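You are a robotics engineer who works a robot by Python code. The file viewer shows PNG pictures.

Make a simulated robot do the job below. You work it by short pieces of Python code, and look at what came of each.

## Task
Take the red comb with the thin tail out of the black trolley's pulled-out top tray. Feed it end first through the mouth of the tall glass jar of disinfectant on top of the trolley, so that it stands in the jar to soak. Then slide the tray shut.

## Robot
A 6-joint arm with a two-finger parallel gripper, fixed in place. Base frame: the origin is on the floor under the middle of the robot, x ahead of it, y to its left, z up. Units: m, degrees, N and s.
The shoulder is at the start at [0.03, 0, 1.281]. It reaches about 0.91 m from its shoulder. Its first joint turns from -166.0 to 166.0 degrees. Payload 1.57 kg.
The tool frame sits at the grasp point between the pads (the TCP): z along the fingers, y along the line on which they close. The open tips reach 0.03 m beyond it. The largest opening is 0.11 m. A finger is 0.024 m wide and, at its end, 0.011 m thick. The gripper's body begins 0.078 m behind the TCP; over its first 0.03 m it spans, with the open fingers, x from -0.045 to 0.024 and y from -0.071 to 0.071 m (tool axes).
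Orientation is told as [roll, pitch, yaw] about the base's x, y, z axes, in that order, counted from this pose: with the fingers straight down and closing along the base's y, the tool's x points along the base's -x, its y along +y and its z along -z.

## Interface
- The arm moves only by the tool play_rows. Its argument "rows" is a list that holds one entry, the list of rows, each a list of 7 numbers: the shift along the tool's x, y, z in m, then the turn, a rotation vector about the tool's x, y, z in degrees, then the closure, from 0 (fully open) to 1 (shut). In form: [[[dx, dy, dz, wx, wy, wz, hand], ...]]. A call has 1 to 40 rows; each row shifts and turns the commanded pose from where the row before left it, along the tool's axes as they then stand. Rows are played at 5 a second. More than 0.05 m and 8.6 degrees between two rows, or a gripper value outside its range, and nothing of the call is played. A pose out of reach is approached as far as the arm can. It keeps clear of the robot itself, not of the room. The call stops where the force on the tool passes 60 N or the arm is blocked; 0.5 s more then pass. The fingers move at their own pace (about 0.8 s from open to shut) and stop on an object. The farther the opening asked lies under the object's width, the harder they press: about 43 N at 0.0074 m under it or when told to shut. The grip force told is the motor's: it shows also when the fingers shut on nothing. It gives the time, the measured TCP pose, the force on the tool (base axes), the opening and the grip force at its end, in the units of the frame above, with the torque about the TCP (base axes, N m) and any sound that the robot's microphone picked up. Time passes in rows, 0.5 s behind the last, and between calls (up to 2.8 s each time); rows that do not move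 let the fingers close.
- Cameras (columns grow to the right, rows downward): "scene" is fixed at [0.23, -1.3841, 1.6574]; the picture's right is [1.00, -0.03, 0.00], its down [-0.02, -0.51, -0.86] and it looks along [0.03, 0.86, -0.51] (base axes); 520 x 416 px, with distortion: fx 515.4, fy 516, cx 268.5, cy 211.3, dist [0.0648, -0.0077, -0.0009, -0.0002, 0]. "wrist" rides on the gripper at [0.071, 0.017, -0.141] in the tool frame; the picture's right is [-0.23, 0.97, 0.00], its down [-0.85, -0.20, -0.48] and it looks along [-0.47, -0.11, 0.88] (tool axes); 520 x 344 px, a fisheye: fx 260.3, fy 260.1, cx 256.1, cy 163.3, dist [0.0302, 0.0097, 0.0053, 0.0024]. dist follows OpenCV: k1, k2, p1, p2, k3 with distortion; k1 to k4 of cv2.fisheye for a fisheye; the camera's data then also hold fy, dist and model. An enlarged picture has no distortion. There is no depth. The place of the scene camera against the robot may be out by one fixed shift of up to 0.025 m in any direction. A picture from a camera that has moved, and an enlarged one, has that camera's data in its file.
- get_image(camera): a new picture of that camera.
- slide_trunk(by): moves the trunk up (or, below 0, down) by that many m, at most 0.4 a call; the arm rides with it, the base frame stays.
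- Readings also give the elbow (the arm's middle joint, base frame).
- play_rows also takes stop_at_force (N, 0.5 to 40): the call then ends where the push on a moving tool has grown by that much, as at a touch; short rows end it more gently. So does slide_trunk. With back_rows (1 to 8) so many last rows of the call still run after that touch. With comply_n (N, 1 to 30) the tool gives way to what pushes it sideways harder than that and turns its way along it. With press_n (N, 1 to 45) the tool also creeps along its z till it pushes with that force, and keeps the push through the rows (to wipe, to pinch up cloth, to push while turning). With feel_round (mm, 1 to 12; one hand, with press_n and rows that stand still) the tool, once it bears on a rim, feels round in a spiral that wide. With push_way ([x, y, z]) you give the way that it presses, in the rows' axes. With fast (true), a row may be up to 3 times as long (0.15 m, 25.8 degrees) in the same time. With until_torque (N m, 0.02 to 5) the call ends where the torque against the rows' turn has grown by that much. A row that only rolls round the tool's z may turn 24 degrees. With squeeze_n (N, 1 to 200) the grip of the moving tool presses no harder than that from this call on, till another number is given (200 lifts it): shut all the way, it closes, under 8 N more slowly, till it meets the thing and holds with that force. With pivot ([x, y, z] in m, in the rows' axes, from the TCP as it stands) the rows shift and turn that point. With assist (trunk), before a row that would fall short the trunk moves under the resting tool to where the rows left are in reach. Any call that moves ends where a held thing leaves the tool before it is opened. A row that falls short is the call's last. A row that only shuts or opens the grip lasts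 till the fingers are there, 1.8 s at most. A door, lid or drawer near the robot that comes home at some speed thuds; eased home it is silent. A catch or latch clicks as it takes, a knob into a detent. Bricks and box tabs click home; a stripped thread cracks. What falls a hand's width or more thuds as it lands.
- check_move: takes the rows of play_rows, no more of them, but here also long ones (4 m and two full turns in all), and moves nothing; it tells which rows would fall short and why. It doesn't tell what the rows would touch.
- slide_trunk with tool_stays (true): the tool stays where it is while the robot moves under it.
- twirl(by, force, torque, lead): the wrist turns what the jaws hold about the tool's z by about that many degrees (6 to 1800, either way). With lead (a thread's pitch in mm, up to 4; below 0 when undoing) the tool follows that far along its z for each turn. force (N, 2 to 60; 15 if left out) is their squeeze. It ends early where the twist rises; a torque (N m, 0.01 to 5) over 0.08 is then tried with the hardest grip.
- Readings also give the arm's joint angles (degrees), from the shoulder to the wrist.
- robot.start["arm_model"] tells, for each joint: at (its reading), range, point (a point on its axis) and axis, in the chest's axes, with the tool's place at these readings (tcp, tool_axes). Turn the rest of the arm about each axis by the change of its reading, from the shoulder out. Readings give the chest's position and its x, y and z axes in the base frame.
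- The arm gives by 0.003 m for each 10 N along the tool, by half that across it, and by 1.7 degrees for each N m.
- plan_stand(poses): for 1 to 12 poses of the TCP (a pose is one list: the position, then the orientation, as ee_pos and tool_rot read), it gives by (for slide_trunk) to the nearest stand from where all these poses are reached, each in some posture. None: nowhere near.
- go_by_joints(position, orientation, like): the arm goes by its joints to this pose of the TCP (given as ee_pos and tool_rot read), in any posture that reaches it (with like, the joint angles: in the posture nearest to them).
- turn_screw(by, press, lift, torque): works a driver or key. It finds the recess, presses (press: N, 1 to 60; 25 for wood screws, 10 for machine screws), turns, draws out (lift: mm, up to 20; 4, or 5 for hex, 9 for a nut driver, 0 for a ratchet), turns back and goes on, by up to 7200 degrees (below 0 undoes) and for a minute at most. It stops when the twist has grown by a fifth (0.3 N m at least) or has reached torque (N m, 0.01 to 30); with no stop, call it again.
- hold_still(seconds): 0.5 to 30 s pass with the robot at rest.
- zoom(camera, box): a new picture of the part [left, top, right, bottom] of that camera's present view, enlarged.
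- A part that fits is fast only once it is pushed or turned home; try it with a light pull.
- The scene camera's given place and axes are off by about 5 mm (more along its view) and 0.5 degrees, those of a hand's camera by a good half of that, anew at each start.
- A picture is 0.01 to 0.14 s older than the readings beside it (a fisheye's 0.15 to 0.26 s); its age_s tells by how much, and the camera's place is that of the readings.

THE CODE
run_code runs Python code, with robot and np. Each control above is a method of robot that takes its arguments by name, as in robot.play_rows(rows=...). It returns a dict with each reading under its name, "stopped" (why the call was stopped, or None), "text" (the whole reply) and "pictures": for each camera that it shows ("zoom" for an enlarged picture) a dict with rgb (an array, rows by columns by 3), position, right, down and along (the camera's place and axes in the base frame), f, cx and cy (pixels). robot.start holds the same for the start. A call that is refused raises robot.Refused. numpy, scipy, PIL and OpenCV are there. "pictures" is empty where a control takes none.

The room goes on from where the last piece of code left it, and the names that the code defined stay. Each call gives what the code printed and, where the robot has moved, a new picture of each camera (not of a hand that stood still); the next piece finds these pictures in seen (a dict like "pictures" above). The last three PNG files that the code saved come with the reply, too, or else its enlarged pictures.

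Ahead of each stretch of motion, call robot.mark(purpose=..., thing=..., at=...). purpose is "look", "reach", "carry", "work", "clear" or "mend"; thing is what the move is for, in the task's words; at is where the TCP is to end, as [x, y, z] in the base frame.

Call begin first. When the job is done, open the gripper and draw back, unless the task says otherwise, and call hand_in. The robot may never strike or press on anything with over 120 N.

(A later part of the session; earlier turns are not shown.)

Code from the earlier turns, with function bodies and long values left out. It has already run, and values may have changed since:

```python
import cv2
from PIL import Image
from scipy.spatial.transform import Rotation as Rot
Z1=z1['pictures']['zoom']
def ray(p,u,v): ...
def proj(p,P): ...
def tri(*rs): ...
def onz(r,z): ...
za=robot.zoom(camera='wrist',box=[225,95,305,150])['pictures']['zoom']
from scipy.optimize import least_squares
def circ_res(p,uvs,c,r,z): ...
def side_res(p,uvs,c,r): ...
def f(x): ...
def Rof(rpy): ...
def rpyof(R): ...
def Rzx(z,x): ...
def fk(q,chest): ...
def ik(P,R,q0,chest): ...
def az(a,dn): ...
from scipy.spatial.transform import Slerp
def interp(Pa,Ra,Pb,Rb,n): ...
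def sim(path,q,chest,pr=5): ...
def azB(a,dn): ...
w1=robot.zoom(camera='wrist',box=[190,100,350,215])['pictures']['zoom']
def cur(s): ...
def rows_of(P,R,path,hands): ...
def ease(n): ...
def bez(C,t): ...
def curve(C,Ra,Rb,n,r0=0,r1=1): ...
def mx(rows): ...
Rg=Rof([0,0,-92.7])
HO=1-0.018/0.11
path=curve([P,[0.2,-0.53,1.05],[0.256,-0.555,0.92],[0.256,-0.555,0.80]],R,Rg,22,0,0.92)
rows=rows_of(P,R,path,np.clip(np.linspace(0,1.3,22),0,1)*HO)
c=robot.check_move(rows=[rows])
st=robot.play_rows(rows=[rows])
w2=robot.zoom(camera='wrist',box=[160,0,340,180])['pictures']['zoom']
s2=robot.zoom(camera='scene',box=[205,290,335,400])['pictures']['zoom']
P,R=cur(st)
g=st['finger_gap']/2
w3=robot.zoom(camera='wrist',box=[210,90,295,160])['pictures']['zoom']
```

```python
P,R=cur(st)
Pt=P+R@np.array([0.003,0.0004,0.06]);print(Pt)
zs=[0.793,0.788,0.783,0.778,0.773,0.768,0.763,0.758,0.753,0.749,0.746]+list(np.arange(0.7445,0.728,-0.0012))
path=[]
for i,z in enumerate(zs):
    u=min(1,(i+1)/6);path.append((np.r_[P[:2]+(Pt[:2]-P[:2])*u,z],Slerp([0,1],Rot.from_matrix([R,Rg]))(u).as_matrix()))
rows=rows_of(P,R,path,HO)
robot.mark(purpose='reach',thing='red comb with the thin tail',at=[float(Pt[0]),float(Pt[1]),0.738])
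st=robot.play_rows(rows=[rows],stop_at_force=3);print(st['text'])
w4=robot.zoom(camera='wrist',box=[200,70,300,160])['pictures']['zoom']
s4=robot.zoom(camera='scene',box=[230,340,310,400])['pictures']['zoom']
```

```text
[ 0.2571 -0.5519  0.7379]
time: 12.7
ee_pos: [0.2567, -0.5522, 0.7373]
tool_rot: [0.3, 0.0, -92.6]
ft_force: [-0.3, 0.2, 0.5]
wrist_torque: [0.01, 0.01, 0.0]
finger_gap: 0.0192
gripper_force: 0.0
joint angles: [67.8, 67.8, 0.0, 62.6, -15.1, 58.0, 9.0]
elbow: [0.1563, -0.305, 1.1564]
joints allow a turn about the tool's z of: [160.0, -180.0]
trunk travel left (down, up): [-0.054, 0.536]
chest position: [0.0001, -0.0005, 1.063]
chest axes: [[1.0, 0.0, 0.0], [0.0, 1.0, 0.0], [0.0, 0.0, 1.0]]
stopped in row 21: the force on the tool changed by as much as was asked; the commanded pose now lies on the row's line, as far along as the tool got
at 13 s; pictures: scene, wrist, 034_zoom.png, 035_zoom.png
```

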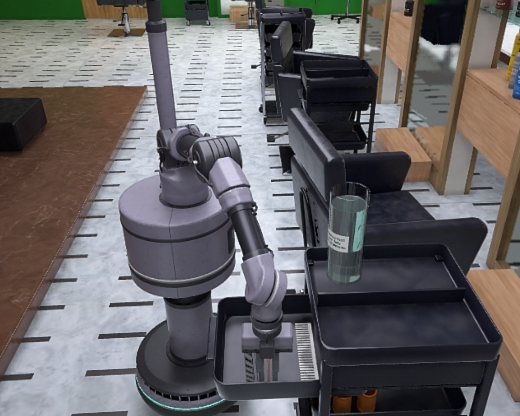

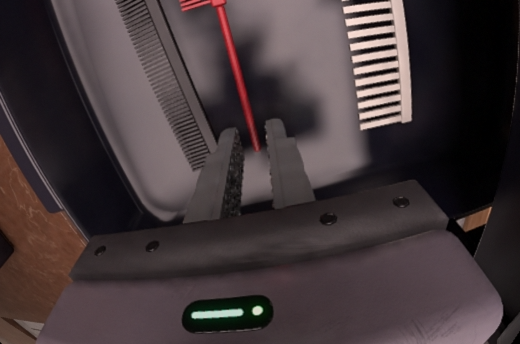

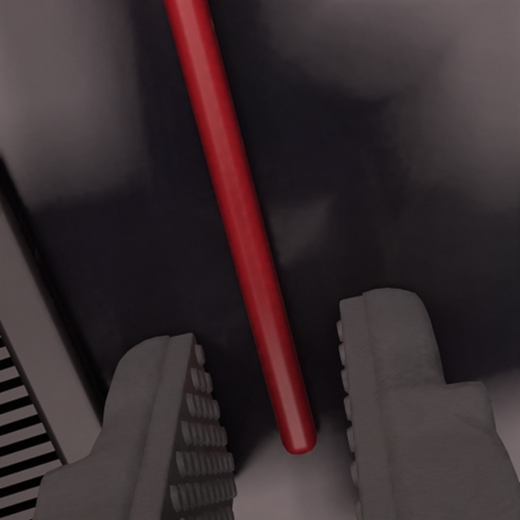

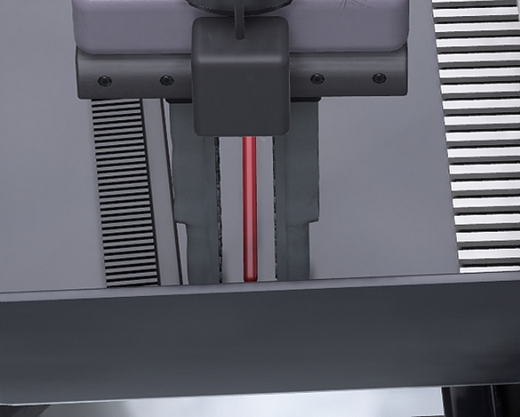

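```python
robot.mark(purpose='reach',thing='red comb with the thin tail',at=st['ee_pos'])
st=robot.play_rows(rows=[[[0,0,0,0,0,0,1.0]]],squeeze_n=25);print(st['text'])
w5=robot.zoom(camera='wrist',box=[200,70,300,160])['pictures']['zoom']
```

```text
time: 14.6
ee_pos: [0.2579, -0.552, 0.737]
tool_rot: [0.2, -0.4, -92.6]
ft_force: [-0.1, 0.2, 0.6]
mean force: [0.23, -0.11, 0.19]
wrist_torque: [-0.03, 0.0, 0.0]
finger_gap: 0.0039
gripper_force: 26.8
joint angles: [67.8, 67.5, 0.0, 63.2, -15.0, 57.0, 9.5]
elbow: [0.1562, -0.3058, 1.1593]
joints allow a turn about the tool's z of: [160.0, -180.0]
trunk travel left (down, up): [-0.054, 0.536]
chest position: [0.0001, -0.0006, 1.063]
chest axes: [[1.0, 0.0, 0.0], [0.0, 1.0, 0.0001], [0.0, -0.0001, 1.0]]
at 15 s; pictures: scene, wrist, 038_zoom.png
```

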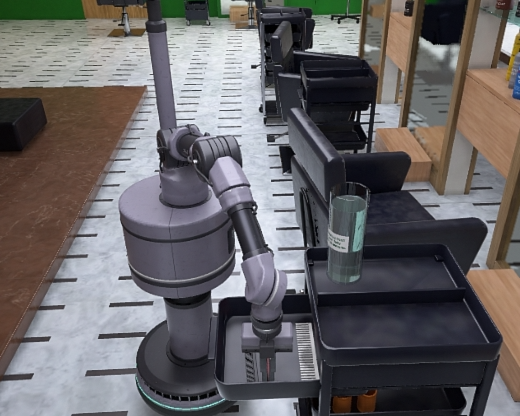

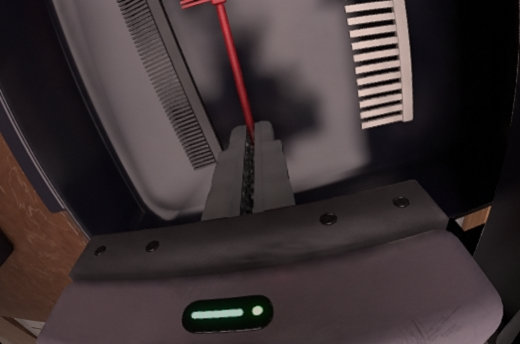

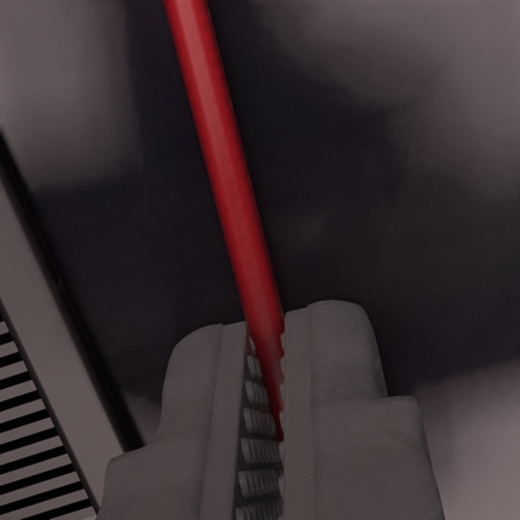

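```python
P,R=cur(st)
path=curve([P,P+[0,0,0.09]],R,R,8)
robot.mark(purpose='carry',thing='red comb with the thin tail',at=[0.43,-0.363,1.115])
st=robot.play_rows(rows=[rows_of(P,R,path,1.0)]);print(st['text'])
w6=robot.zoom(camera='wrist',box=[160,0,340,180])['pictures']['zoom']
s6=robot.zoom(camera='scene',box=[205,260,335,400])['pictures']['zoom']
```

```text
time: 16.6
ee_pos: [0.2568, -0.5548, 0.8279]
tool_rot: [0.2, -0.4, -92.6]
ft_force: [-0.9, -0.3, -0.7]
wrist_torque: [-0.02, 0.0, -0.03]
finger_gap: 0.0039
gripper_force: 27.2
joint angles: [67.8, 58.1, 0.0, 64.8, -18.0, 66.5, 6.5]
elbow: [0.1473, -0.2894, 1.2113]
joints allow a turn about the tool's z of: [160.0, -180.0]
trunk travel left (down, up): [-0.054, 0.536]
chest position: [0.0002, -0.0006, 1.063]
chest axes: [[1.0, 0.0, -0.0001], [0.0, 1.0, 0.0001], [0.0001, -0.0001, 1.0]]
at 17 s; pictures: scene, wrist, 041_zoom.png, 042_zoom.png
```

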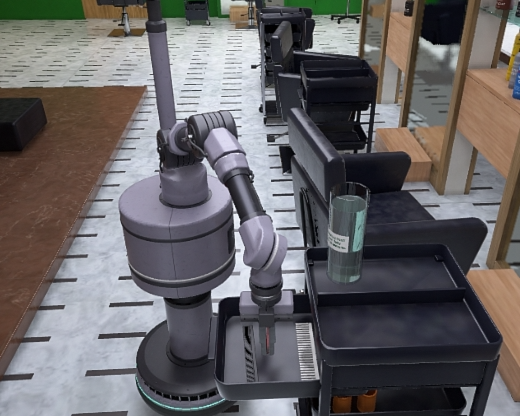

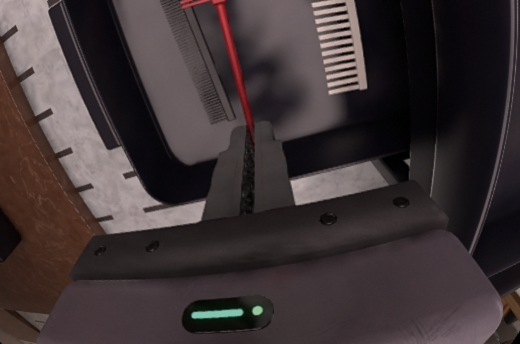

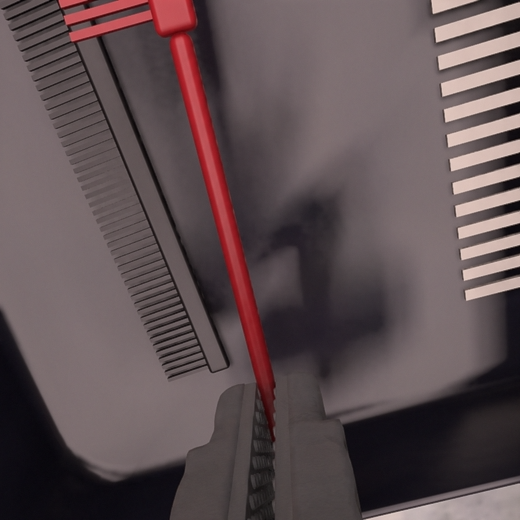

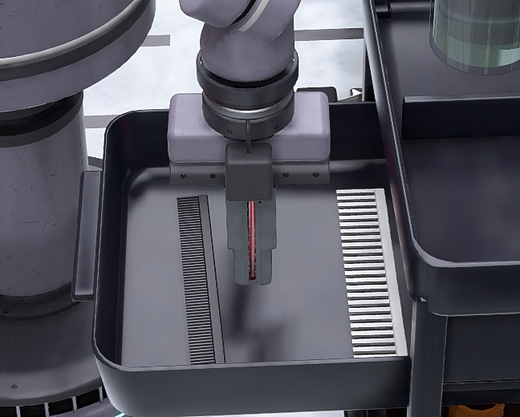

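```python
P,R=cur(st)
JC=np.array([0.453,-0.363])
comb=np.array([[x,y,0.027] for x in (0,0.05,0.092,0.15,0.202) for y in (0.004,-0.024)]+[[0.095,0.017,-0.13],[0,0.06,-0.078],[0,-0.06,-0.078],[-0.045,0,-0.078]])
Rj=azB(0,0);Pj=np.array([JC[0]-0.027,JC[1]+0.008,1.335])
path=curve([P,[0.257,-0.54,1.05],[0.27,-0.42,1.40],Pj],R,Rj,32,0.08,0.95)
rows=rows_of(P,R,path,1.0);print(mx(rows))
q=np.array(st['joint angles']);ch=np.array(st['chest position'])
for i,(p,r) in enumerate(path):
    pts=p+comb@r.T
    dj=np.hypot(np.maximum(np.linalg.norm(pts[:,:2]-JC,axis=1)-0.044,0),np.maximum(pts[:,2]-1.096,0)).min()
    dt=np.hypot(np.maximum(0.355-pts[:,0],0),np.maximum(pts[:,2]-0.905,0)).min()
    q,e=ik(p,r,q,ch)
    if i%2: print(i,p,pts[8],round(dj,3),round(dt,3),np.round(q))
print(robot.check_move(rows=[rows])['text'])
```

```text
(np.float64(0.03612766926454891), np.float64(6.8330976580726634))
1 [ 0.2568 -0.5543  0.8343] [ 0.2701 -0.3529  0.8059] 0.139 0.039 [ 68.  58.   0.  65. -18.  67.   6.]
3 [ 0.2569 -0.5527  0.8538] [ 0.2687 -0.3514  0.8238] 0.141 0.048 [ 68.  55.   0.  66. -18.  68.   6.]
5 [ 0.2572 -0.5489  0.8864] [ 0.2626 -0.3486  0.8492] 0.147 0.075 [ 68.  50.   0.  71. -16.  66.   3.]
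7 [ 0.2581 -0.542   0.932 ] [ 0.2529 -0.3446  0.8814] 0.156 0.09 [ 69.  42.   0.  77. -12.  61.  -2.]
9 [ 0.2603 -0.5311  0.989 ] [ 0.2423 -0.3404  0.9193] 0.161 0.103 [ 70.  33.   0.  84.  -5.  57. -11.]
11 [ 0.2645 -0.5157  1.0541] [ 0.2342 -0.3371  0.9608] 0.159 0.132 [ 72.  23.   0.  90.   5.  55. -23.]
13 [ 0.2717 -0.4963  1.1228] [ 0.2326 -0.3359  1.0033] 0.157 0.157 [ 74.  15.   0.  93.  16.  55. -39.]
15 [ 0.283  -0.4737  1.1891] [ 0.2407 -0.3373  1.0437] 0.143 0.18 [ 76.   8.   0.  96.  28.  59. -55.]
17 [ 0.2986 -0.4498  1.2472] [ 0.26   -0.3409  1.0793] 0.135 0.198 [ 77.   4.   0.  97.  39.  63. -71.]
19 [ 0.3186 -0.4262  1.2925] [ 0.2897 -0.3457  1.1075] 0.12 0.209 [ 78.   1.   0.  98.  49.  68. -86.]
21 [ 0.3418 -0.4047  1.3228] [ 0.3268 -0.3501  1.127 ] 0.088 0.219 [  77.    1.    0.   99.   57.   73. -100.]
23 [ 0.3663 -0.3866  1.3386] [ 0.3663 -0.3534  1.1375] 0.06 0.228 [  74.    2.    0.  100.   64.   77. -112.]
25 [ 0.3895 -0.3725  1.3429] [ 0.4029 -0.3549  1.1403] 0.044 0.233 [  72.    3.    0.  101.   69.   79. -122.]
27 [ 0.4088 -0.3627  1.3406] [ 0.4316 -0.3547  1.1382] 0.042 0.233 [  69.    5.    0.  101.   72.   81. -129.]
29 [ 0.4215 -0.3569  1.3368] [ 0.4484 -0.3528  1.1347] 0.039 0.23 [  67.    6.    0.  102.   74.   81. -133.]
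31 [ 0.426 -0.355  1.335] [ 0.453 -0.351  1.133] 0.037 0.228 [  67.    6.    0.  102.   75.   80. -133.]
every row is in reach
at 17 s; pictures: scene, wrist
```

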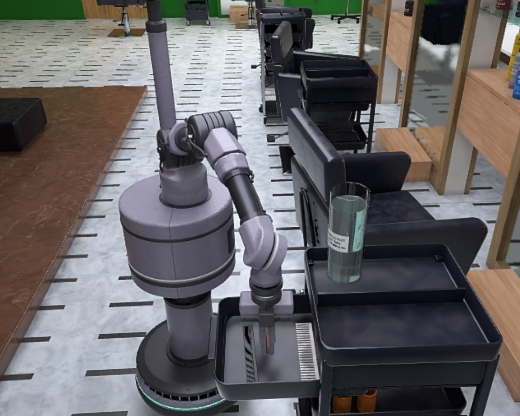

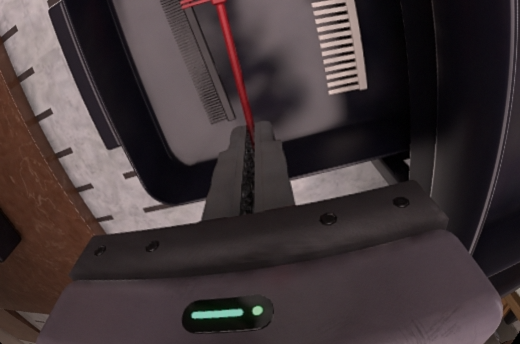

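```python
robot.mark(purpose='carry',thing='red comb with the thin tail',at=[0.43,-0.355,1.115])
st=robot.play_rows(rows=[rows]);print(st['text'])
P,R=cur(st)
def overlay(p,sets,name):
    im=np.ascontiguousarray(p['rgb']).copy()
    for pts,col in sets:
        for u,v in proj(p,pts):
            if abs(u)<5000 and abs(v)<5000: cv2.circle(im,(int(round(u)),int(round(v))),2,col,-1)
    Image.fromarray(im).save(name)
def circ(c,r,z,n=24): return [[c[0]+r*np.cos(t),c[1]+r*np.sin(t),z] for t in np.linspace(0,2*np.pi,n,endpoint=False)]
s7=robot.zoom(camera='scene',box=[290,70,420,230])['pictures']['zoom']
overlay(s7,[(P+comb[:10]@R.T,(0,255,0)),(circ(JC,0.044,1.096),(255,255,0))],'o1.png')
```

```text
time: 23.2
ee_pos: [0.425, -0.3547, 1.336]
tool_rot: [91.3, -89.6, -91.6]
ft_force: [0.2, -0.4, 0.2]
wrist_torque: [0.01, -0.01, 0.0]
finger_gap: 0.0039
gripper_force: 27.0
joint angles: [66.8, 6.1, 0.0, 101.9, 74.8, 80.2, -131.9]
elbow: [0.0565, -0.0667, 1.4011]
joints allow a turn about the tool's z of: [300.0, -40.0]
trunk travel left (down, up): [-0.054, 0.536]
chest position: [0.0002, -0.0006, 1.063]
chest axes: [[1.0, 0.0, -0.0001], [0.0, 1.0, 0.0001], [0.0001, -0.0001, 1.0]]
at 23 s; pictures: scene, wrist, o1.png
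```

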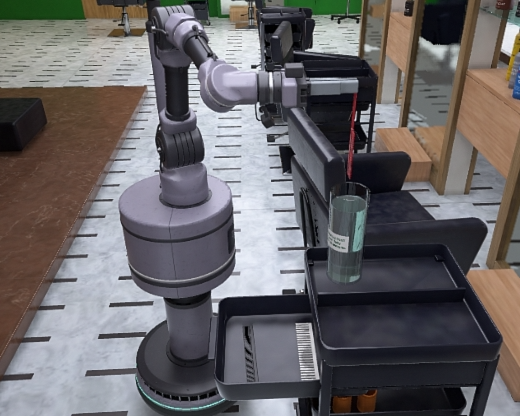

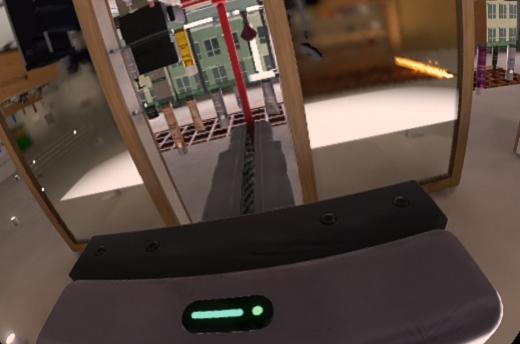

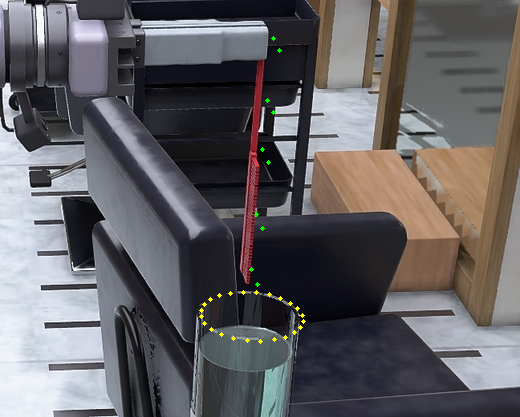

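```python
P,R=cur(st)
JC=np.array([0.457,-0.363])
R1=azB(0,8);P1=np.array([JC[0]+0.012,JC[1]+0.008,1.155])-R1[:,2]*0.027
path=curve([P,P1],R,R1,16,0.2,1)
rows=rows_of(P,R,path,1.0);print(mx(rows),[np.round(p+r@comb[8],3) for p,r in path[3::4]])
robot.mark(purpose='carry',thing='red comb with the thin tail',at=[0.447,-0.355,1.11])
st=robot.play_rows(rows=[rows]);print(st['text'])
P,R=cur(st)
s8=robot.zoom(camera='scene',box=[285,140,405,290])['pictures']['zoom']
w8=robot.zoom(camera='wrist',box=[120,0,360,150])['pictures']['zoom']
```

```text
(np.float64(0.017370965183792574), np.float64(0.9821330452025924)) [array([ 0.454, -0.349,  1.108]), array([ 0.452, -0.35 ,  1.044]), array([ 0.445, -0.351,  0.981]), array([ 0.441, -0.351,  0.955])]
time: 26.7
ee_pos: [0.4424, -0.3548, 1.1583]
tool_rot: [-2.0, -82.1, 2.2]
ft_force: [0.6, 0.5, 0.2]
wrist_torque: [-0.03, -0.03, -0.02]
finger_gap: 0.0039
gripper_force: 26.6
joint angles: [64.2, 17.2, 0.0, 115.1, 79.9, 77.7, -155.3]
elbow: [0.0903, -0.1247, 1.379]
joints allow a turn about the tool's z of: [320.0, -10.0]
trunk travel left (down, up): [-0.054, 0.536]
chest position: [0.0001, -0.0005, 1.063]
chest axes: [[1.0, 0.0, 0.0], [0.0, 1.0, 0.0], [0.0, 0.0, 1.0]]
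at 27 s; pictures: scene, wrist, 050_zoom.png, 051_zoom.png
```

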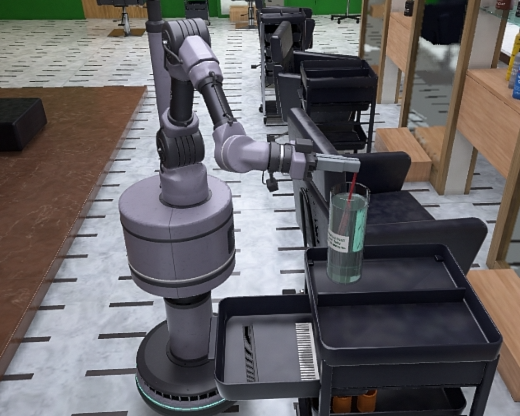

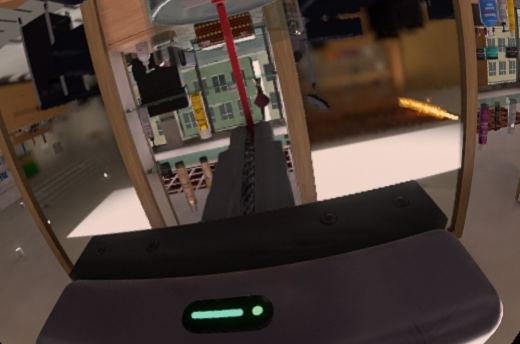

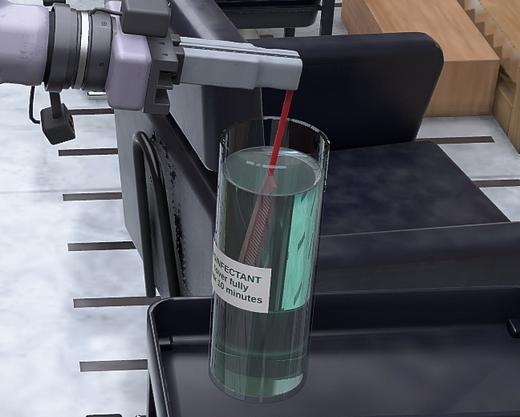

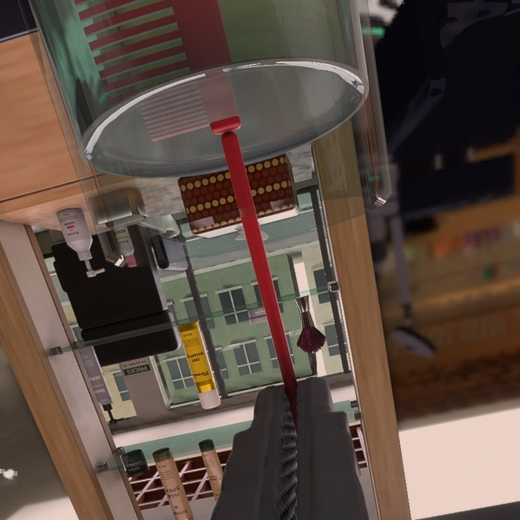

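```python
print(w8['position'])
def onx(r,x):
    o,d=r;return o+d*(x-o[0])/d[0]
print('rim right',onx(ray(w8,392,203),0.447),'left side',onx(ray(w8,60,110),0.447),'right side',onx(ray(w8,378,100),0.447))
w9=robot.zoom(camera='wrist',box=[135,0,305,90])['pictures']['zoom']
Image.fromarray(w9['rgb']).resize((1040,int(2*w9['rgb'].shape[0])),Image.LANCZOS).save('o0.png')
overlay(w9,[(circ(JC,0.044,1.096),(255,255,0))],'o1.png')
overlay(s8,[(P+comb[:10]@R.T,(0,255,0)),(P+np.array([[.012,-.013,.03],[-.012,-.013,.03],[-.012,.013,.03]])@R.T,(0,255,255)),(circ(JC,0.044,1.096),(255,255,0)),(circ(JC,0.044,0.861),(255,255,0))],'o2.png')
```

```text
[ 0.2928 -0.3399  1.1064]
rim right [ 0.447  -0.3129  1.0914] left side [ 0.447  -0.4008  1.0473] right side [ 0.447  -0.3128  1.0654]
at 27 s; pictures: o0.png, o1.png, o2.png
```

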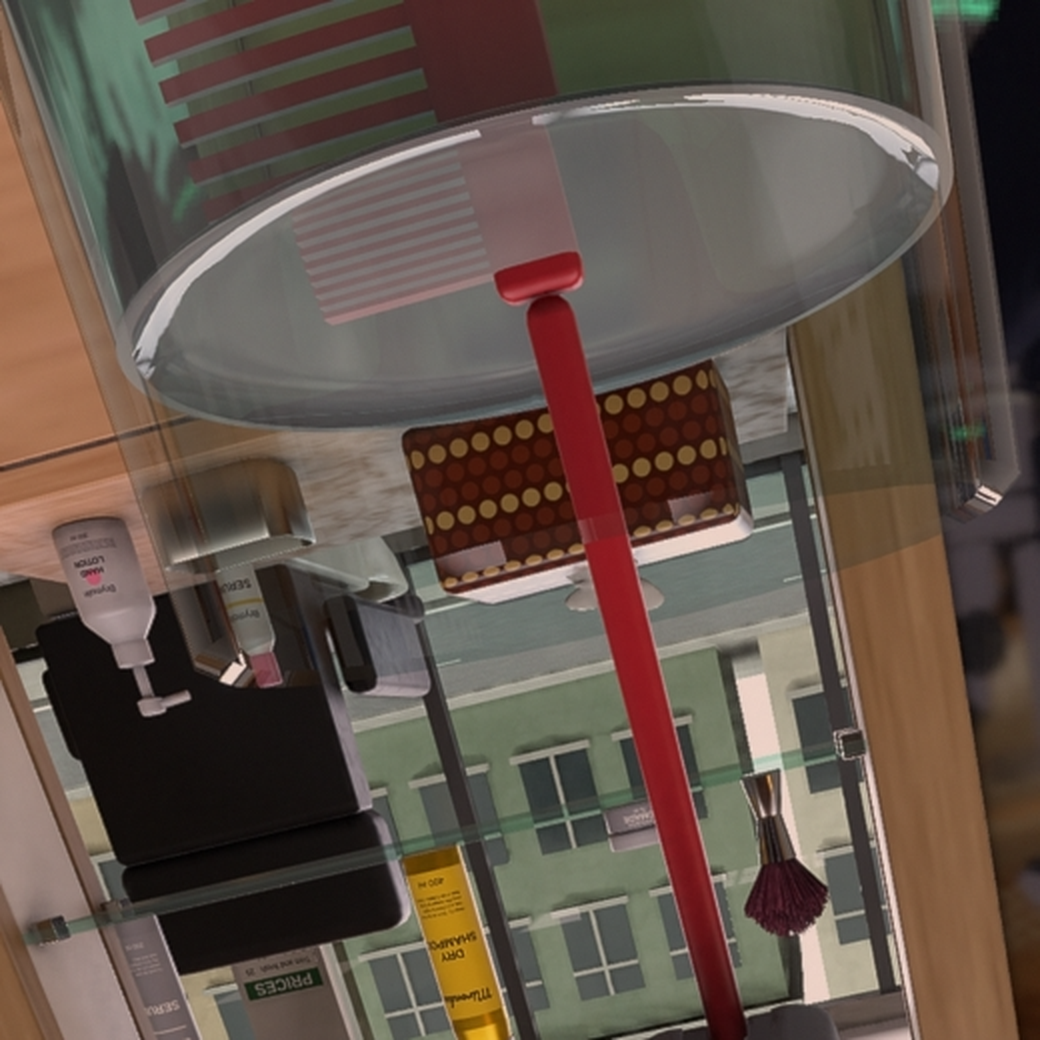

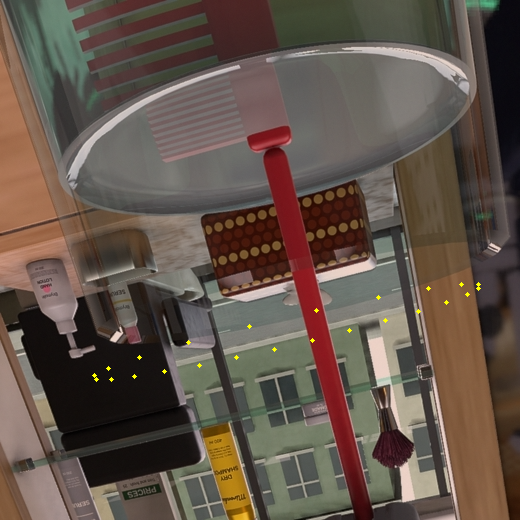

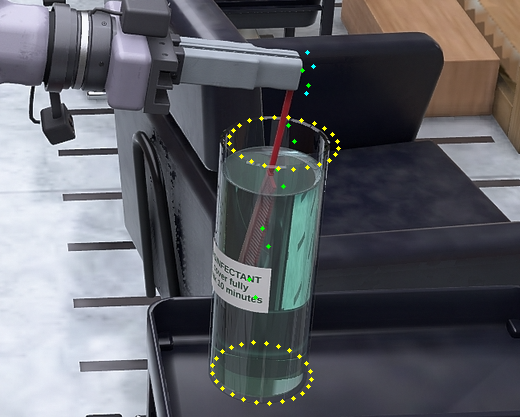

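```python
def f(x):
    c=x[:2];r,rl,zl=x[2:]
    return circ_res(w9,[(59,172),(476,88),(170,214),(380,43),(240,57),(330,181),(120,103),(440,132)],c,rl,zl)+side_res(w9,[(510,232),(490,50),(4,15),(74,280)],c,r)+[c[0]-0.457]
s=least_squares(f,[0.455,-0.357,0.044,0.04,1.06]);print(s.x,s.fun)
c=s.x[:2];r=s.x[2]
for uv in [(470,268),(440,279),(300,323),(150,343),(485,260)]:
    o,d=ray(w9,*uv);a=d[:2]@d[:2];b=2*d[:2]@(o[:2]-c);cc=(o[:2]-c)@(o[:2]-c)-r*r
    t=(-b-np.sqrt(b*b-4*a*cc))/2/a;print(o+d*t)
print(onx(ray(w9,300,260),c[0]-r),onx(ray(w9,300,271),c[0]-r+0.004),onx(ray(w9,300,323),c[0]+r))
```

```text
[ 0.4569 -0.3567  0.0455  0.0424  1.0598] [ 0.0007  0.0008  0.0014 -0.0014 -0.0002 -0.0026  0.0003  0.0011 -0.0001
  0.0008 -0.0022  0.0014 -0.0001]
[ 0.4253 -0.324   1.0946]
[ 0.4201 -0.3299  1.0956]
[ 0.4114 -0.3543  1.0976]
[ 0.4193 -0.3825  1.0942]
[ 0.4292 -0.3206  1.0935]
[ 0.4114 -0.3519  1.0886] [ 0.4154 -0.3527  1.0896] [ 0.5024 -0.3654  1.0908]
at 27 s; pictures: none, as the robot has not moved
```

```python
P,R=cur(st)
JC=np.array([0.454,-0.357])
R2=azB(0,10);P2=np.array([0.473,-0.353,1.101])-R2[:,2]*0.027
path=curve([P,P2],R,R2,12)
rows=rows_of(P,R,path,1.0);print(robot.check_move(rows=[rows])['text'])
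robot.mark(purpose='carry',thing='red comb with the thin tail',at=[float(v) for v in P2])
st=robot.play_rows(rows=[rows],stop_at_force=2.5);print(st['text'])
s10=robot.zoom(camera='scene',box=[285,160,405,290])['pictures']['zoom']
w10=robot.zoom(camera='wrist',box=[120,0,380,200])['pictures']['zoom']
```

```text
every row is in reach
time: 29.7
ee_pos: [0.446, -0.354, 1.1076]
tool_rot: [-1.0, -80.2, 1.2]
ft_force: [0.2, -0.3, 0.0]
wrist_torque: [-0.03, -0.01, 0.0]
finger_gap: 0.0039
gripper_force: 26.0
joint angles: [63.6, 22.2, 0.0, 117.6, 82.2, 77.6, -162.6]
elbow: [0.1027, -0.1486, 1.3667]
joints allow a turn about the tool's z of: [330.0, -10.0]
trunk travel left (down, up): [-0.054, 0.536]
chest position: [0.0001, -0.0005, 1.063]
chest axes: [[1.0, 0.0, 0.0], [0.0, 1.0, 0.0], [0.0, 0.0, 1.0]]
at 30 s; pictures: scene, wrist, 056_zoom.png, 057_zoom.png
```

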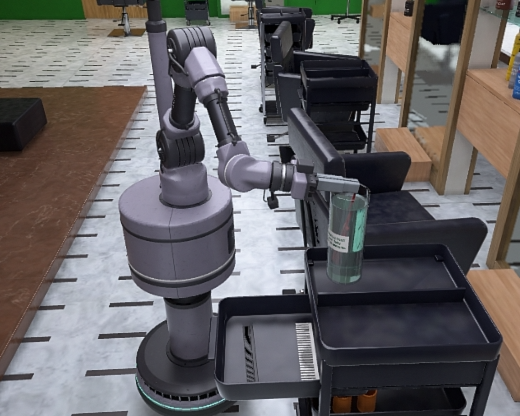

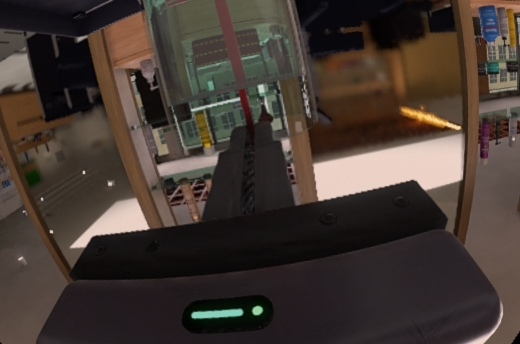

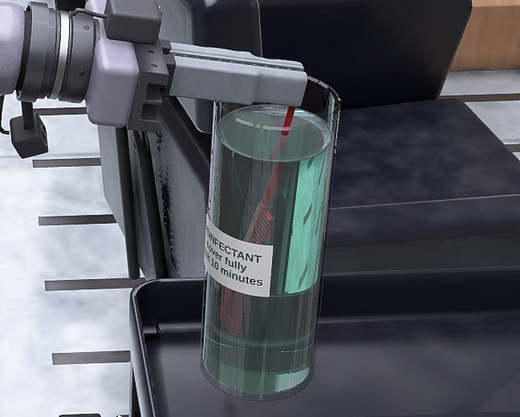

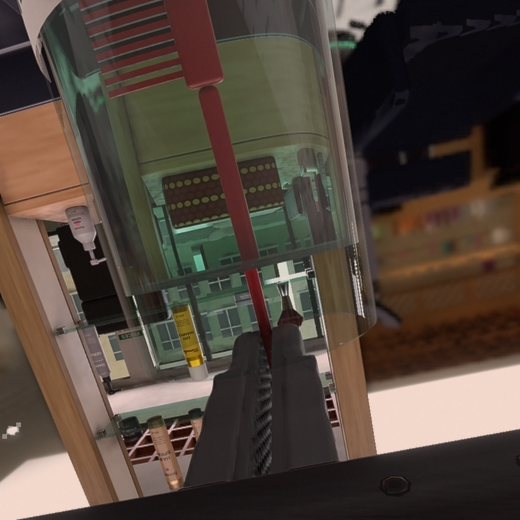

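```python
robot.mark(purpose='clear',thing='red comb with the thin tail',at=st['ee_pos'])
st=robot.play_rows(rows=[[[0,0,0,0,0,0,HO]]]);print(st['text'])
s11=robot.zoom(camera='scene',box=[285,160,405,290])['pictures']['zoom']
w11=robot.zoom(camera='wrist',box=[120,0,380,200])['pictures']['zoom']
s12=robot.zoom(camera='scene',box=[200,280,380,416])['pictures']['zoom']
```

```text
time: 30.2
ee_pos: [0.446, -0.3541, 1.1076]
tool_rot: [2.1, -80.3, -1.9]
ft_force: [0.0, -0.4, 1.0]
mean force: [0.0, 0.12, -0.12]
wrist_torque: [-0.02, -0.03, -0.06]
finger_gap: 0.018
gripper_force: 0.1
joint angles: [63.6, 22.2, 0.0, 117.5, 82.1, 77.7, -162.1]
elbow: [0.104, -0.1482, 1.3632]
joints allow a turn about the tool's z of: [330.0, -10.0]
trunk travel left (down, up): [-0.054, 0.536]
chest position: [0.0001, -0.0005, 1.063]
chest axes: [[1.0, 0.0, 0.0], [0.0, 1.0, 0.0], [0.0, 0.0, 1.0]]
at 31 s; pictures: scene, wrist, 060_zoom.png, 061_zoom.png, 062_zoom.png
```

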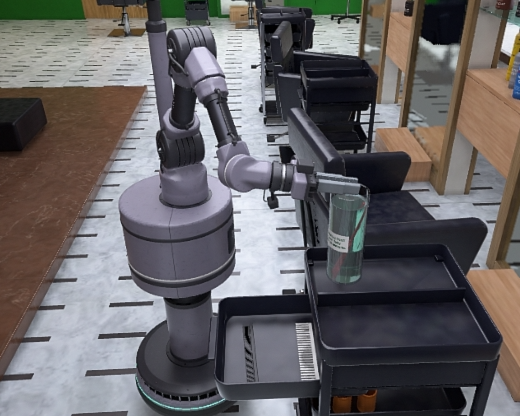

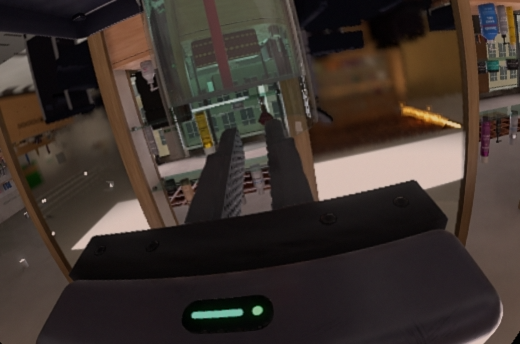

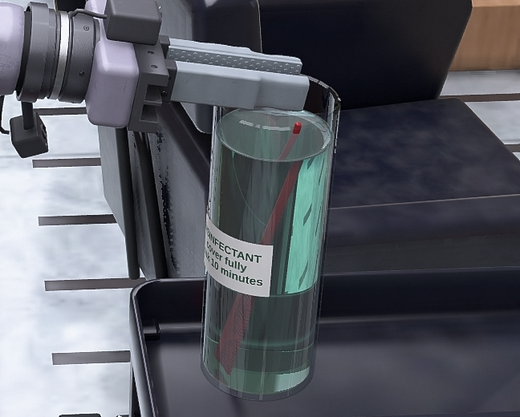

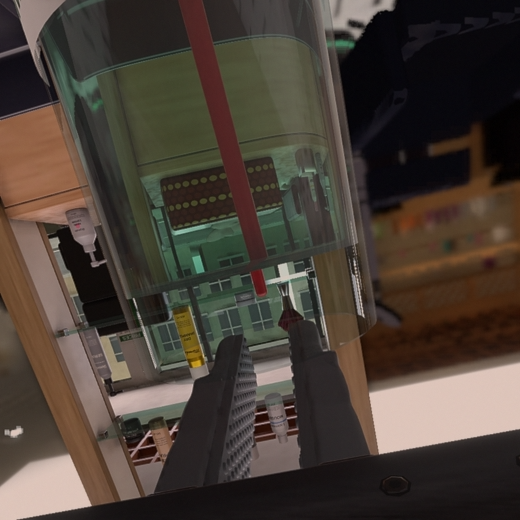

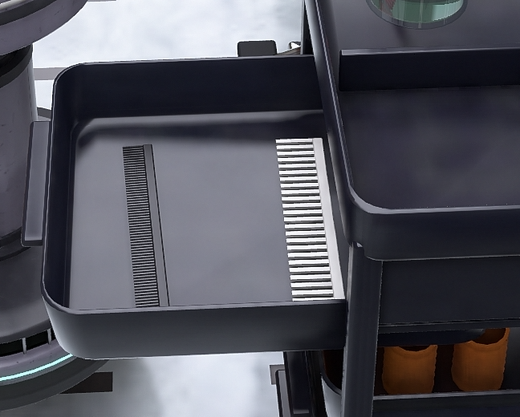

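```python
P,R=cur(st)
Rp=azB(0,40)
corner=np.array([-0.012,0,0.03])
Pp=np.array([0.092,-0.473,0.728])-Rp@corner;print(Pp)
path=curve([P,P+[-0.17,0,0.06],[0.02,-0.473,1.02],Pp],R,Rp,28,0.22,0.95)
hands=HO+(0.97-HO)*np.clip(np.linspace(-1,2,28),0,1)
hands=[HO]*10+[1.0]*18
rows=rows_of(P,R,path,hands);print(mx(rows))
q=np.array(st['joint angles']);ch=np.array(st['chest position'])
for i,(p,r) in enumerate(path):
    q,e=ik(p,r,q,ch)
    if i%2: print(i,p+r@corner,p+r@[0.012,0,0.03],p+r@[0.1,0.017,-0.141],np.round(q))
sim(interp(Pp,Rp,Pp+[0.3,0,0],Rp,6),q,ch,2)
print(robot.check_move(rows=[rows+rows_of(Pp,Rp,[(Pp+[0.3,0,0],Rp)],1.0)])['text'])
```

```text
[ 0.0613 -0.473   0.7381]
(np.float64(0.03619035663405881), np.float64(2.326482650503531))
1 [ 0.4712 -0.3541  1.1165] [ 0.4671 -0.354   1.0929] [ 0.2837 -0.3372  1.035 ] [  64.   22.    0.  118.   81.   78. -162.]
3 [ 0.4518 -0.3549  1.1218] [ 0.4477 -0.3548  1.0981] [ 0.2643 -0.3379  1.0403] [  67.   20.    0.  119.   78.   80. -162.]
5 [ 0.4194 -0.358   1.1267] [ 0.4153 -0.3578  1.103 ] [ 0.2319 -0.341   1.0452] [  72.   18.    0.  121.   73.   84. -163.]
7 [ 0.3751 -0.3651  1.1263] [ 0.3708 -0.365   1.1027] [ 0.1868 -0.3482  1.0468] [  79.   18.    0.  122.   65.   89. -164.]
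9 [ 0.3215 -0.3772  1.1157] [ 0.3164 -0.3771  1.0922] [ 0.1306 -0.3603  1.0426] [  87.   18.    0.  121.   56.   94. -166.]
11 [ 0.2634 -0.394   1.0914] [ 0.257  -0.3939  1.0682] [ 0.0687 -0.3771  1.0289] [  95.   22.    0.  117.   46.   98. -168.]
13 [ 0.2067 -0.4135  1.0524] [ 0.1987 -0.4134  1.0298] [ 0.0082 -0.3966  1.0037] [ 102.   27.    0.  113.   38.   99. -171.]
15 [ 0.1577 -0.433   1.0004] [ 0.1479 -0.433   0.9785] [-0.0441 -0.4161  0.9676] [ 106.   35.    0.  107.   33.   97. -172.]
17 [ 0.1211 -0.4498  0.9397] [ 0.1096 -0.4497  0.9186] [-0.0827 -0.4329  0.9232] [ 109.   42.    0.  101.   30.   93. -172.]
19 [ 0.0987 -0.4619  0.8763] [ 0.0857 -0.4619  0.8562] [-0.1057 -0.445   0.875 ] [ 110.   50.    0.   97.   30.   87. -172.]
21 [ 0.0892 -0.4691  0.8173] [ 0.0749 -0.469   0.798 ] [-0.1149 -0.4521  0.8286] [ 110.   56.    0.   93.   32.   81. -172.]
23 [ 0.0882 -0.4722  0.7695] [ 0.0732 -0.4721  0.7508] [-0.1152 -0.4552  0.7894] [ 109.   62.    0.   91.   34.   76. -172.]
25 [ 0.0906 -0.4729  0.7386] [ 0.0752 -0.4729  0.7202] [-0.1124 -0.4559  0.7625] [ 108.   65.    0.   89.   35.   73. -172.]
27 [ 0.092 -0.473  0.728] [ 0.0766 -0.473   0.7096] [-0.111  -0.456   0.7521] [ 108.   67.    0.   88.   36.   72. -173.]
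1 [  97.   65.    0.   94.   50.   65. -172.] 0.0 elbow [-0.01 -0.32  1.18] wrist [-0.02 -0.47  0.89]
3 [  85.   65.    0.   94.   62.   60. -169.] 0.0 elbow [ 0.06 -0.32  1.18] wrist [ 0.08 -0.47  0.89]
5 [  73.   66.    0.   89.   70.   55. -162.] 0.0 elbow [ 0.13 -0.32  1.17] wrist [ 0.18 -0.47  0.89]
every row is in reach
at 31 s; pictures: scene, wrist
```

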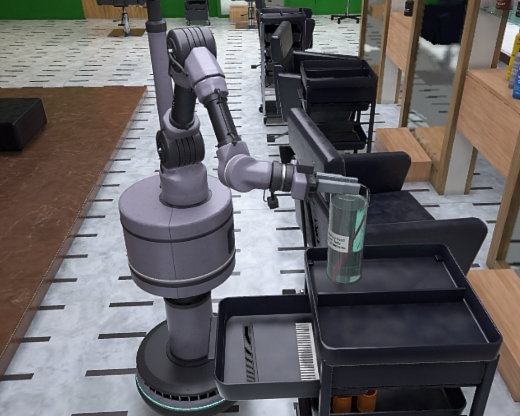

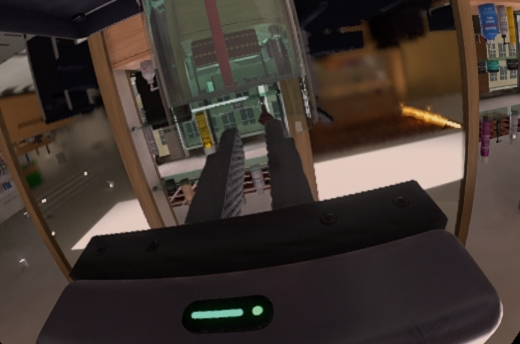

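```python
for rl in (-10,10,14):
    Rp=Rot.from_euler('x',rl,degrees=True).as_matrix()@azB(0,40)
    Pp=np.array([0.092,-0.473,0.728])-Rp@corner
    path=curve([P,P+[-0.17,0,0.07],[0.02,-0.473,1.02],Pp],R,Rp,28,0.15,0.9)
    q=np.array(st['joint angles']);Q=[]
    for p,r in path+interp(Pp,Rp,Pp+[0.3,0,0],Rp,6):
        q,e=ik(p,r,q,ch);Q.append(q)
    print(rl,np.round(np.min(Q,0)),np.round(np.max(Q,0)))
```

```text
-10 [  64.   16.    0.   95.   36.   52. -189.] [ 110.   65.    0.  121.   85.   94. -162.]
10 [  64.   16.    0.   80.   23.   62. -163.] [ 108.   70.    0.  121.   82.   99. -146.]
14 [  64.   17.    0.   77.   20.   65. -162.] [ 108.   71.    0.  121.   82.  100. -141.]
at 31 s; pictures: none, as the robot has not moved
```

```python
Rp=Rot.from_euler('x',6,degrees=True).as_matrix()@azB(0,40)
Pp=np.array([0.092,-0.473,0.728])-Rp@corner
path=curve([P,P+[-0.17,0,0.07],[0.02,-0.473,1.02],Pp],R,Rp,28,0.18,0.9)
rows=rows_of(P,R,path,HO);print(mx(rows))
c=robot.check_move(rows=[rows]);print(c['text']);assert 'every row' in c['text']
robot.mark(purpose='reach',thing="trolley's pulled-out top tray",at=[float(v) for v in Pp])
st=robot.play_rows(rows=[rows]);print(st['text'])
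s13=robot.zoom(camera='scene',box=[130,290,290,416])['pictures']['zoom']
w13=robot.zoom(camera='wrist',box=[110,30,400,220])['pictures']['zoom']
s14=robot.zoom(camera='scene',box=[290,170,410,300])['pictures']['zoom']
```

```text
(np.float64(0.03657754935109529), np.float64(2.3937372669232833))
every row is in reach
time: 36.7
ee_pos: [0.0572, -0.4722, 0.7392]
tool_rot: [8.8, -49.7, -6.8]
ft_force: [0.2, -0.8, -0.4]
wrist_torque: [0.0, -0.01, 0.0]
finger_gap: 0.018
gripper_force: 0.0
joint angles: [107.8, 68.0, 0.0, 84.0, 30.2, 76.4, -165.3]
elbow: [-0.0687, -0.3149, 1.1556]
joints allow a turn about the tool's z of: [330.0, 0.0]
trunk travel left (down, up): [-0.054, 0.536]
chest position: [0.0, -0.0005, 1.063]
chest axes: [[1.0, 0.0, 0.0001], [0.0, 1.0, 0.0], [-0.0001, 0.0, 1.0]]
at 37 s; pictures: scene, wrist, 068_zoom.png, 069_zoom.png, 070_zoom.png
```

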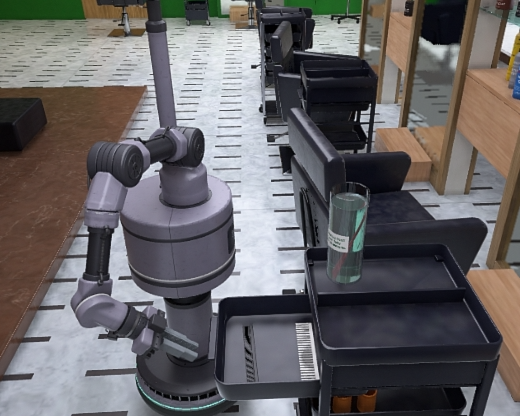

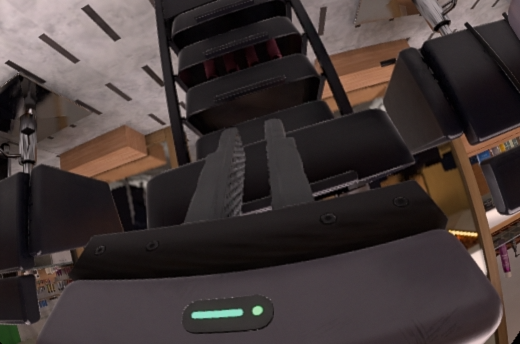

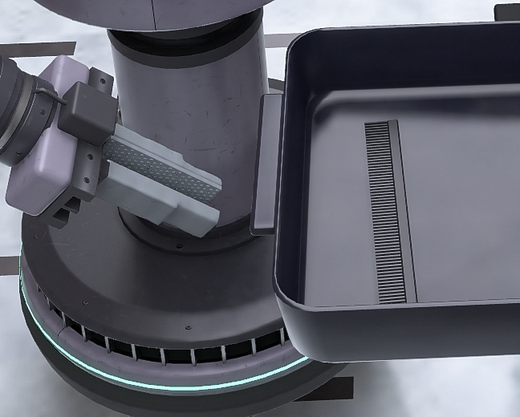

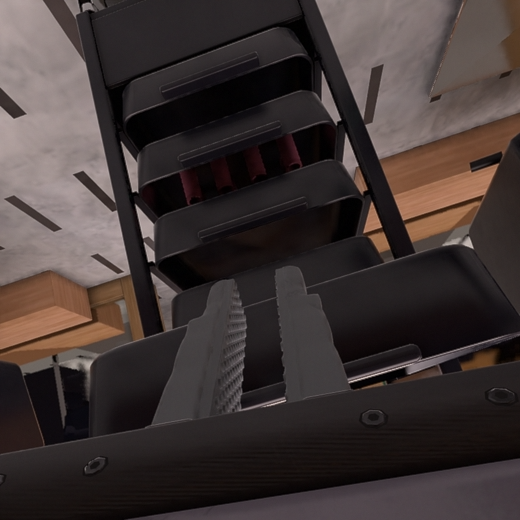

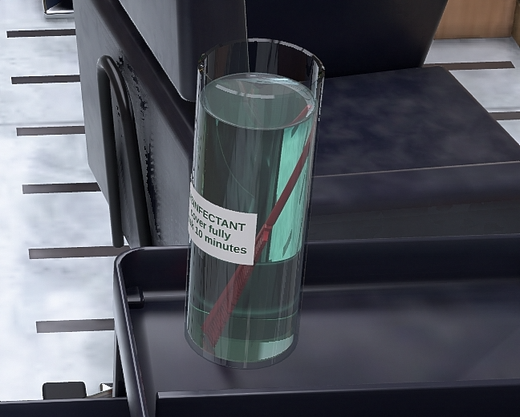

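```python
P,R=cur(st);print(P+R@corner)
print('bottom',onx(ray(w13,350,272),0.136),'handle low',onx(ray(w13,380,351),0.117),'handle top',onx(ray(w13,385,367),0.117),'handle end',onx(ray(w13,421,352),0.117),'rim',onx(ray(w13,470,345),0.133))
for x in (0.35,0.37,0.39):
    print(x,[ (onx(ray(w13,*a),x),onx(ray(w13,*b),x)) for a,b in [((198,234),(306,201)),((179,160),(281,125))]])
print('front bottom edge',onx(ray(w13,130,343),0.136),onx(ray(w13,430,249),0.136))
print('side rim', onz(ray(Z1,130,333),0.764),onz(ray(Z1,415,320),0.764),onz(ray(Z1,130,56),0.764),onz(ray(Z1,380,46),0.764))
im=(np.clip(w13['rgb']/255.*2.2,0,1)**0.7*255).astype(np.uint8);Image.fromarray(im).resize((1040,1040),Image.LANCZOS).save('o0.png')
```

```text
[ 0.0879 -0.4712  0.7292]
bottom [ 0.136  -0.4187  0.7046] handle low [ 0.117  -0.4212  0.7574] handle top [ 0.117  -0.4215  0.7662] handle end [ 0.117  -0.4015  0.764 ] rim [ 0.133  -0.3709  0.767 ]
0.35 [(array([ 0.35  , -0.5439,  0.5285]), array([ 0.35  , -0.4019,  0.5331])), (array([ 0.35  , -0.543 ,  0.4163]), array([ 0.35  , -0.4006,  0.4186]))]
0.37 [(array([ 0.37  , -0.5477,  0.5173]), array([ 0.37  , -0.3993,  0.5222])), (array([ 0.37  , -0.5467,  0.4001]), array([ 0.37  , -0.3979,  0.4024]))]
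0.39 [(array([ 0.39  , -0.5514,  0.5062]), array([ 0.39  , -0.3966,  0.5112])), (array([ 0.39  , -0.5505,  0.3839]), array([ 0.39  , -0.3952,  0.3863]))]
front bottom edge [ 0.136  -0.5644  0.7053] [ 0.136  -0.37    0.7061]
side rim [ 0.1729 -0.6111  0.764 ] [ 0.3645 -0.6067  0.764 ] [ 0.1646 -0.3285  0.764 ] [ 0.3688 -0.323   0.764 ]
at 37 s; pictures: o0.png
```

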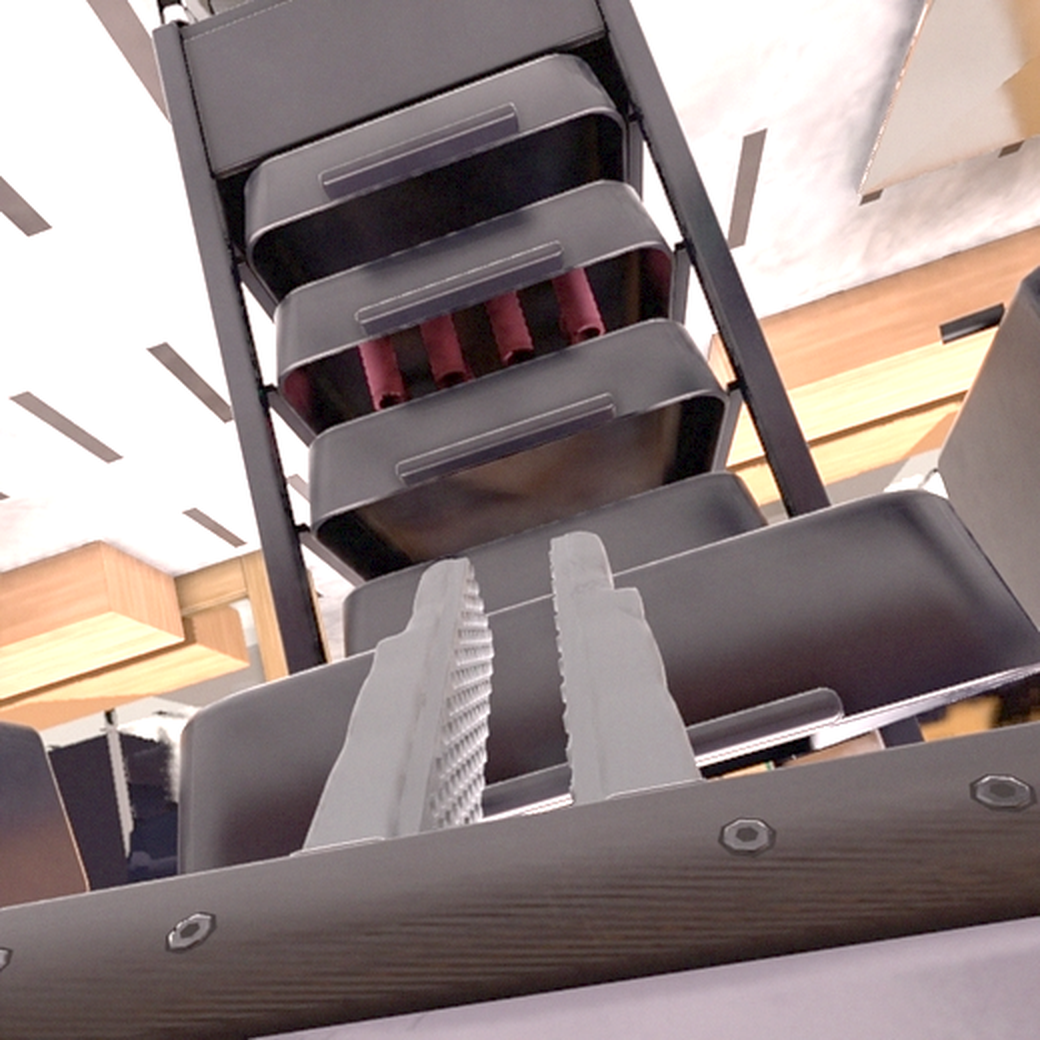

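```python
P,R=cur(st)
steps=[0.004,0.009,0.011,0.009,0.006,0.005,0.005,0.005,0.007,0.01,0.013]+[0.015]*8+[0.013,0.011,0.008,0.005,0.004]
xs=np.cumsum(steps);print(xs[-1]+0.088)
path=[(P+[x,0,0],R) for x in xs]
rows=rows_of(P,R,path,HO)
robot.mark(purpose='work',thing="trolley's pulled-out top tray",at=[0.335,-0.472,0.739])
st=robot.play_rows(rows=[rows]);print(st['text'])
s15=robot.zoom(camera='scene',box=[240,290,380,416])['pictures']['zoom']
w15=robot.zoom(camera='wrist',box=[90,0,430,220])['pictures']['zoom']
```

```text
0.3330000000000001
time: 41.8
ee_pos: [0.3027, -0.4754, 0.7382]
tool_rot: [8.7, -49.4, -6.7]
ft_force: [-0.8, 0.3, -0.7]
wrist_torque: [0.03, 0.0, -0.03]
finger_gap: 0.018
gripper_force: 0.0
joint angles: [79.8, 66.6, 0.0, 87.9, 58.1, 61.2, -156.3]
elbow: [0.0874, -0.3247, 1.1643]
joints allow a turn about the tool's z of: [320.0, -10.0]
trunk travel left (down, up): [-0.054, 0.536]
chest position: [0.0002, -0.0005, 1.063]
chest axes: [[1.0, 0.0, -0.0001], [0.0, 1.0, 0.0], [0.0001, 0.0, 1.0]]
at 42 s; pictures: scene, wrist, 073_zoom.png, 074_zoom.png
```

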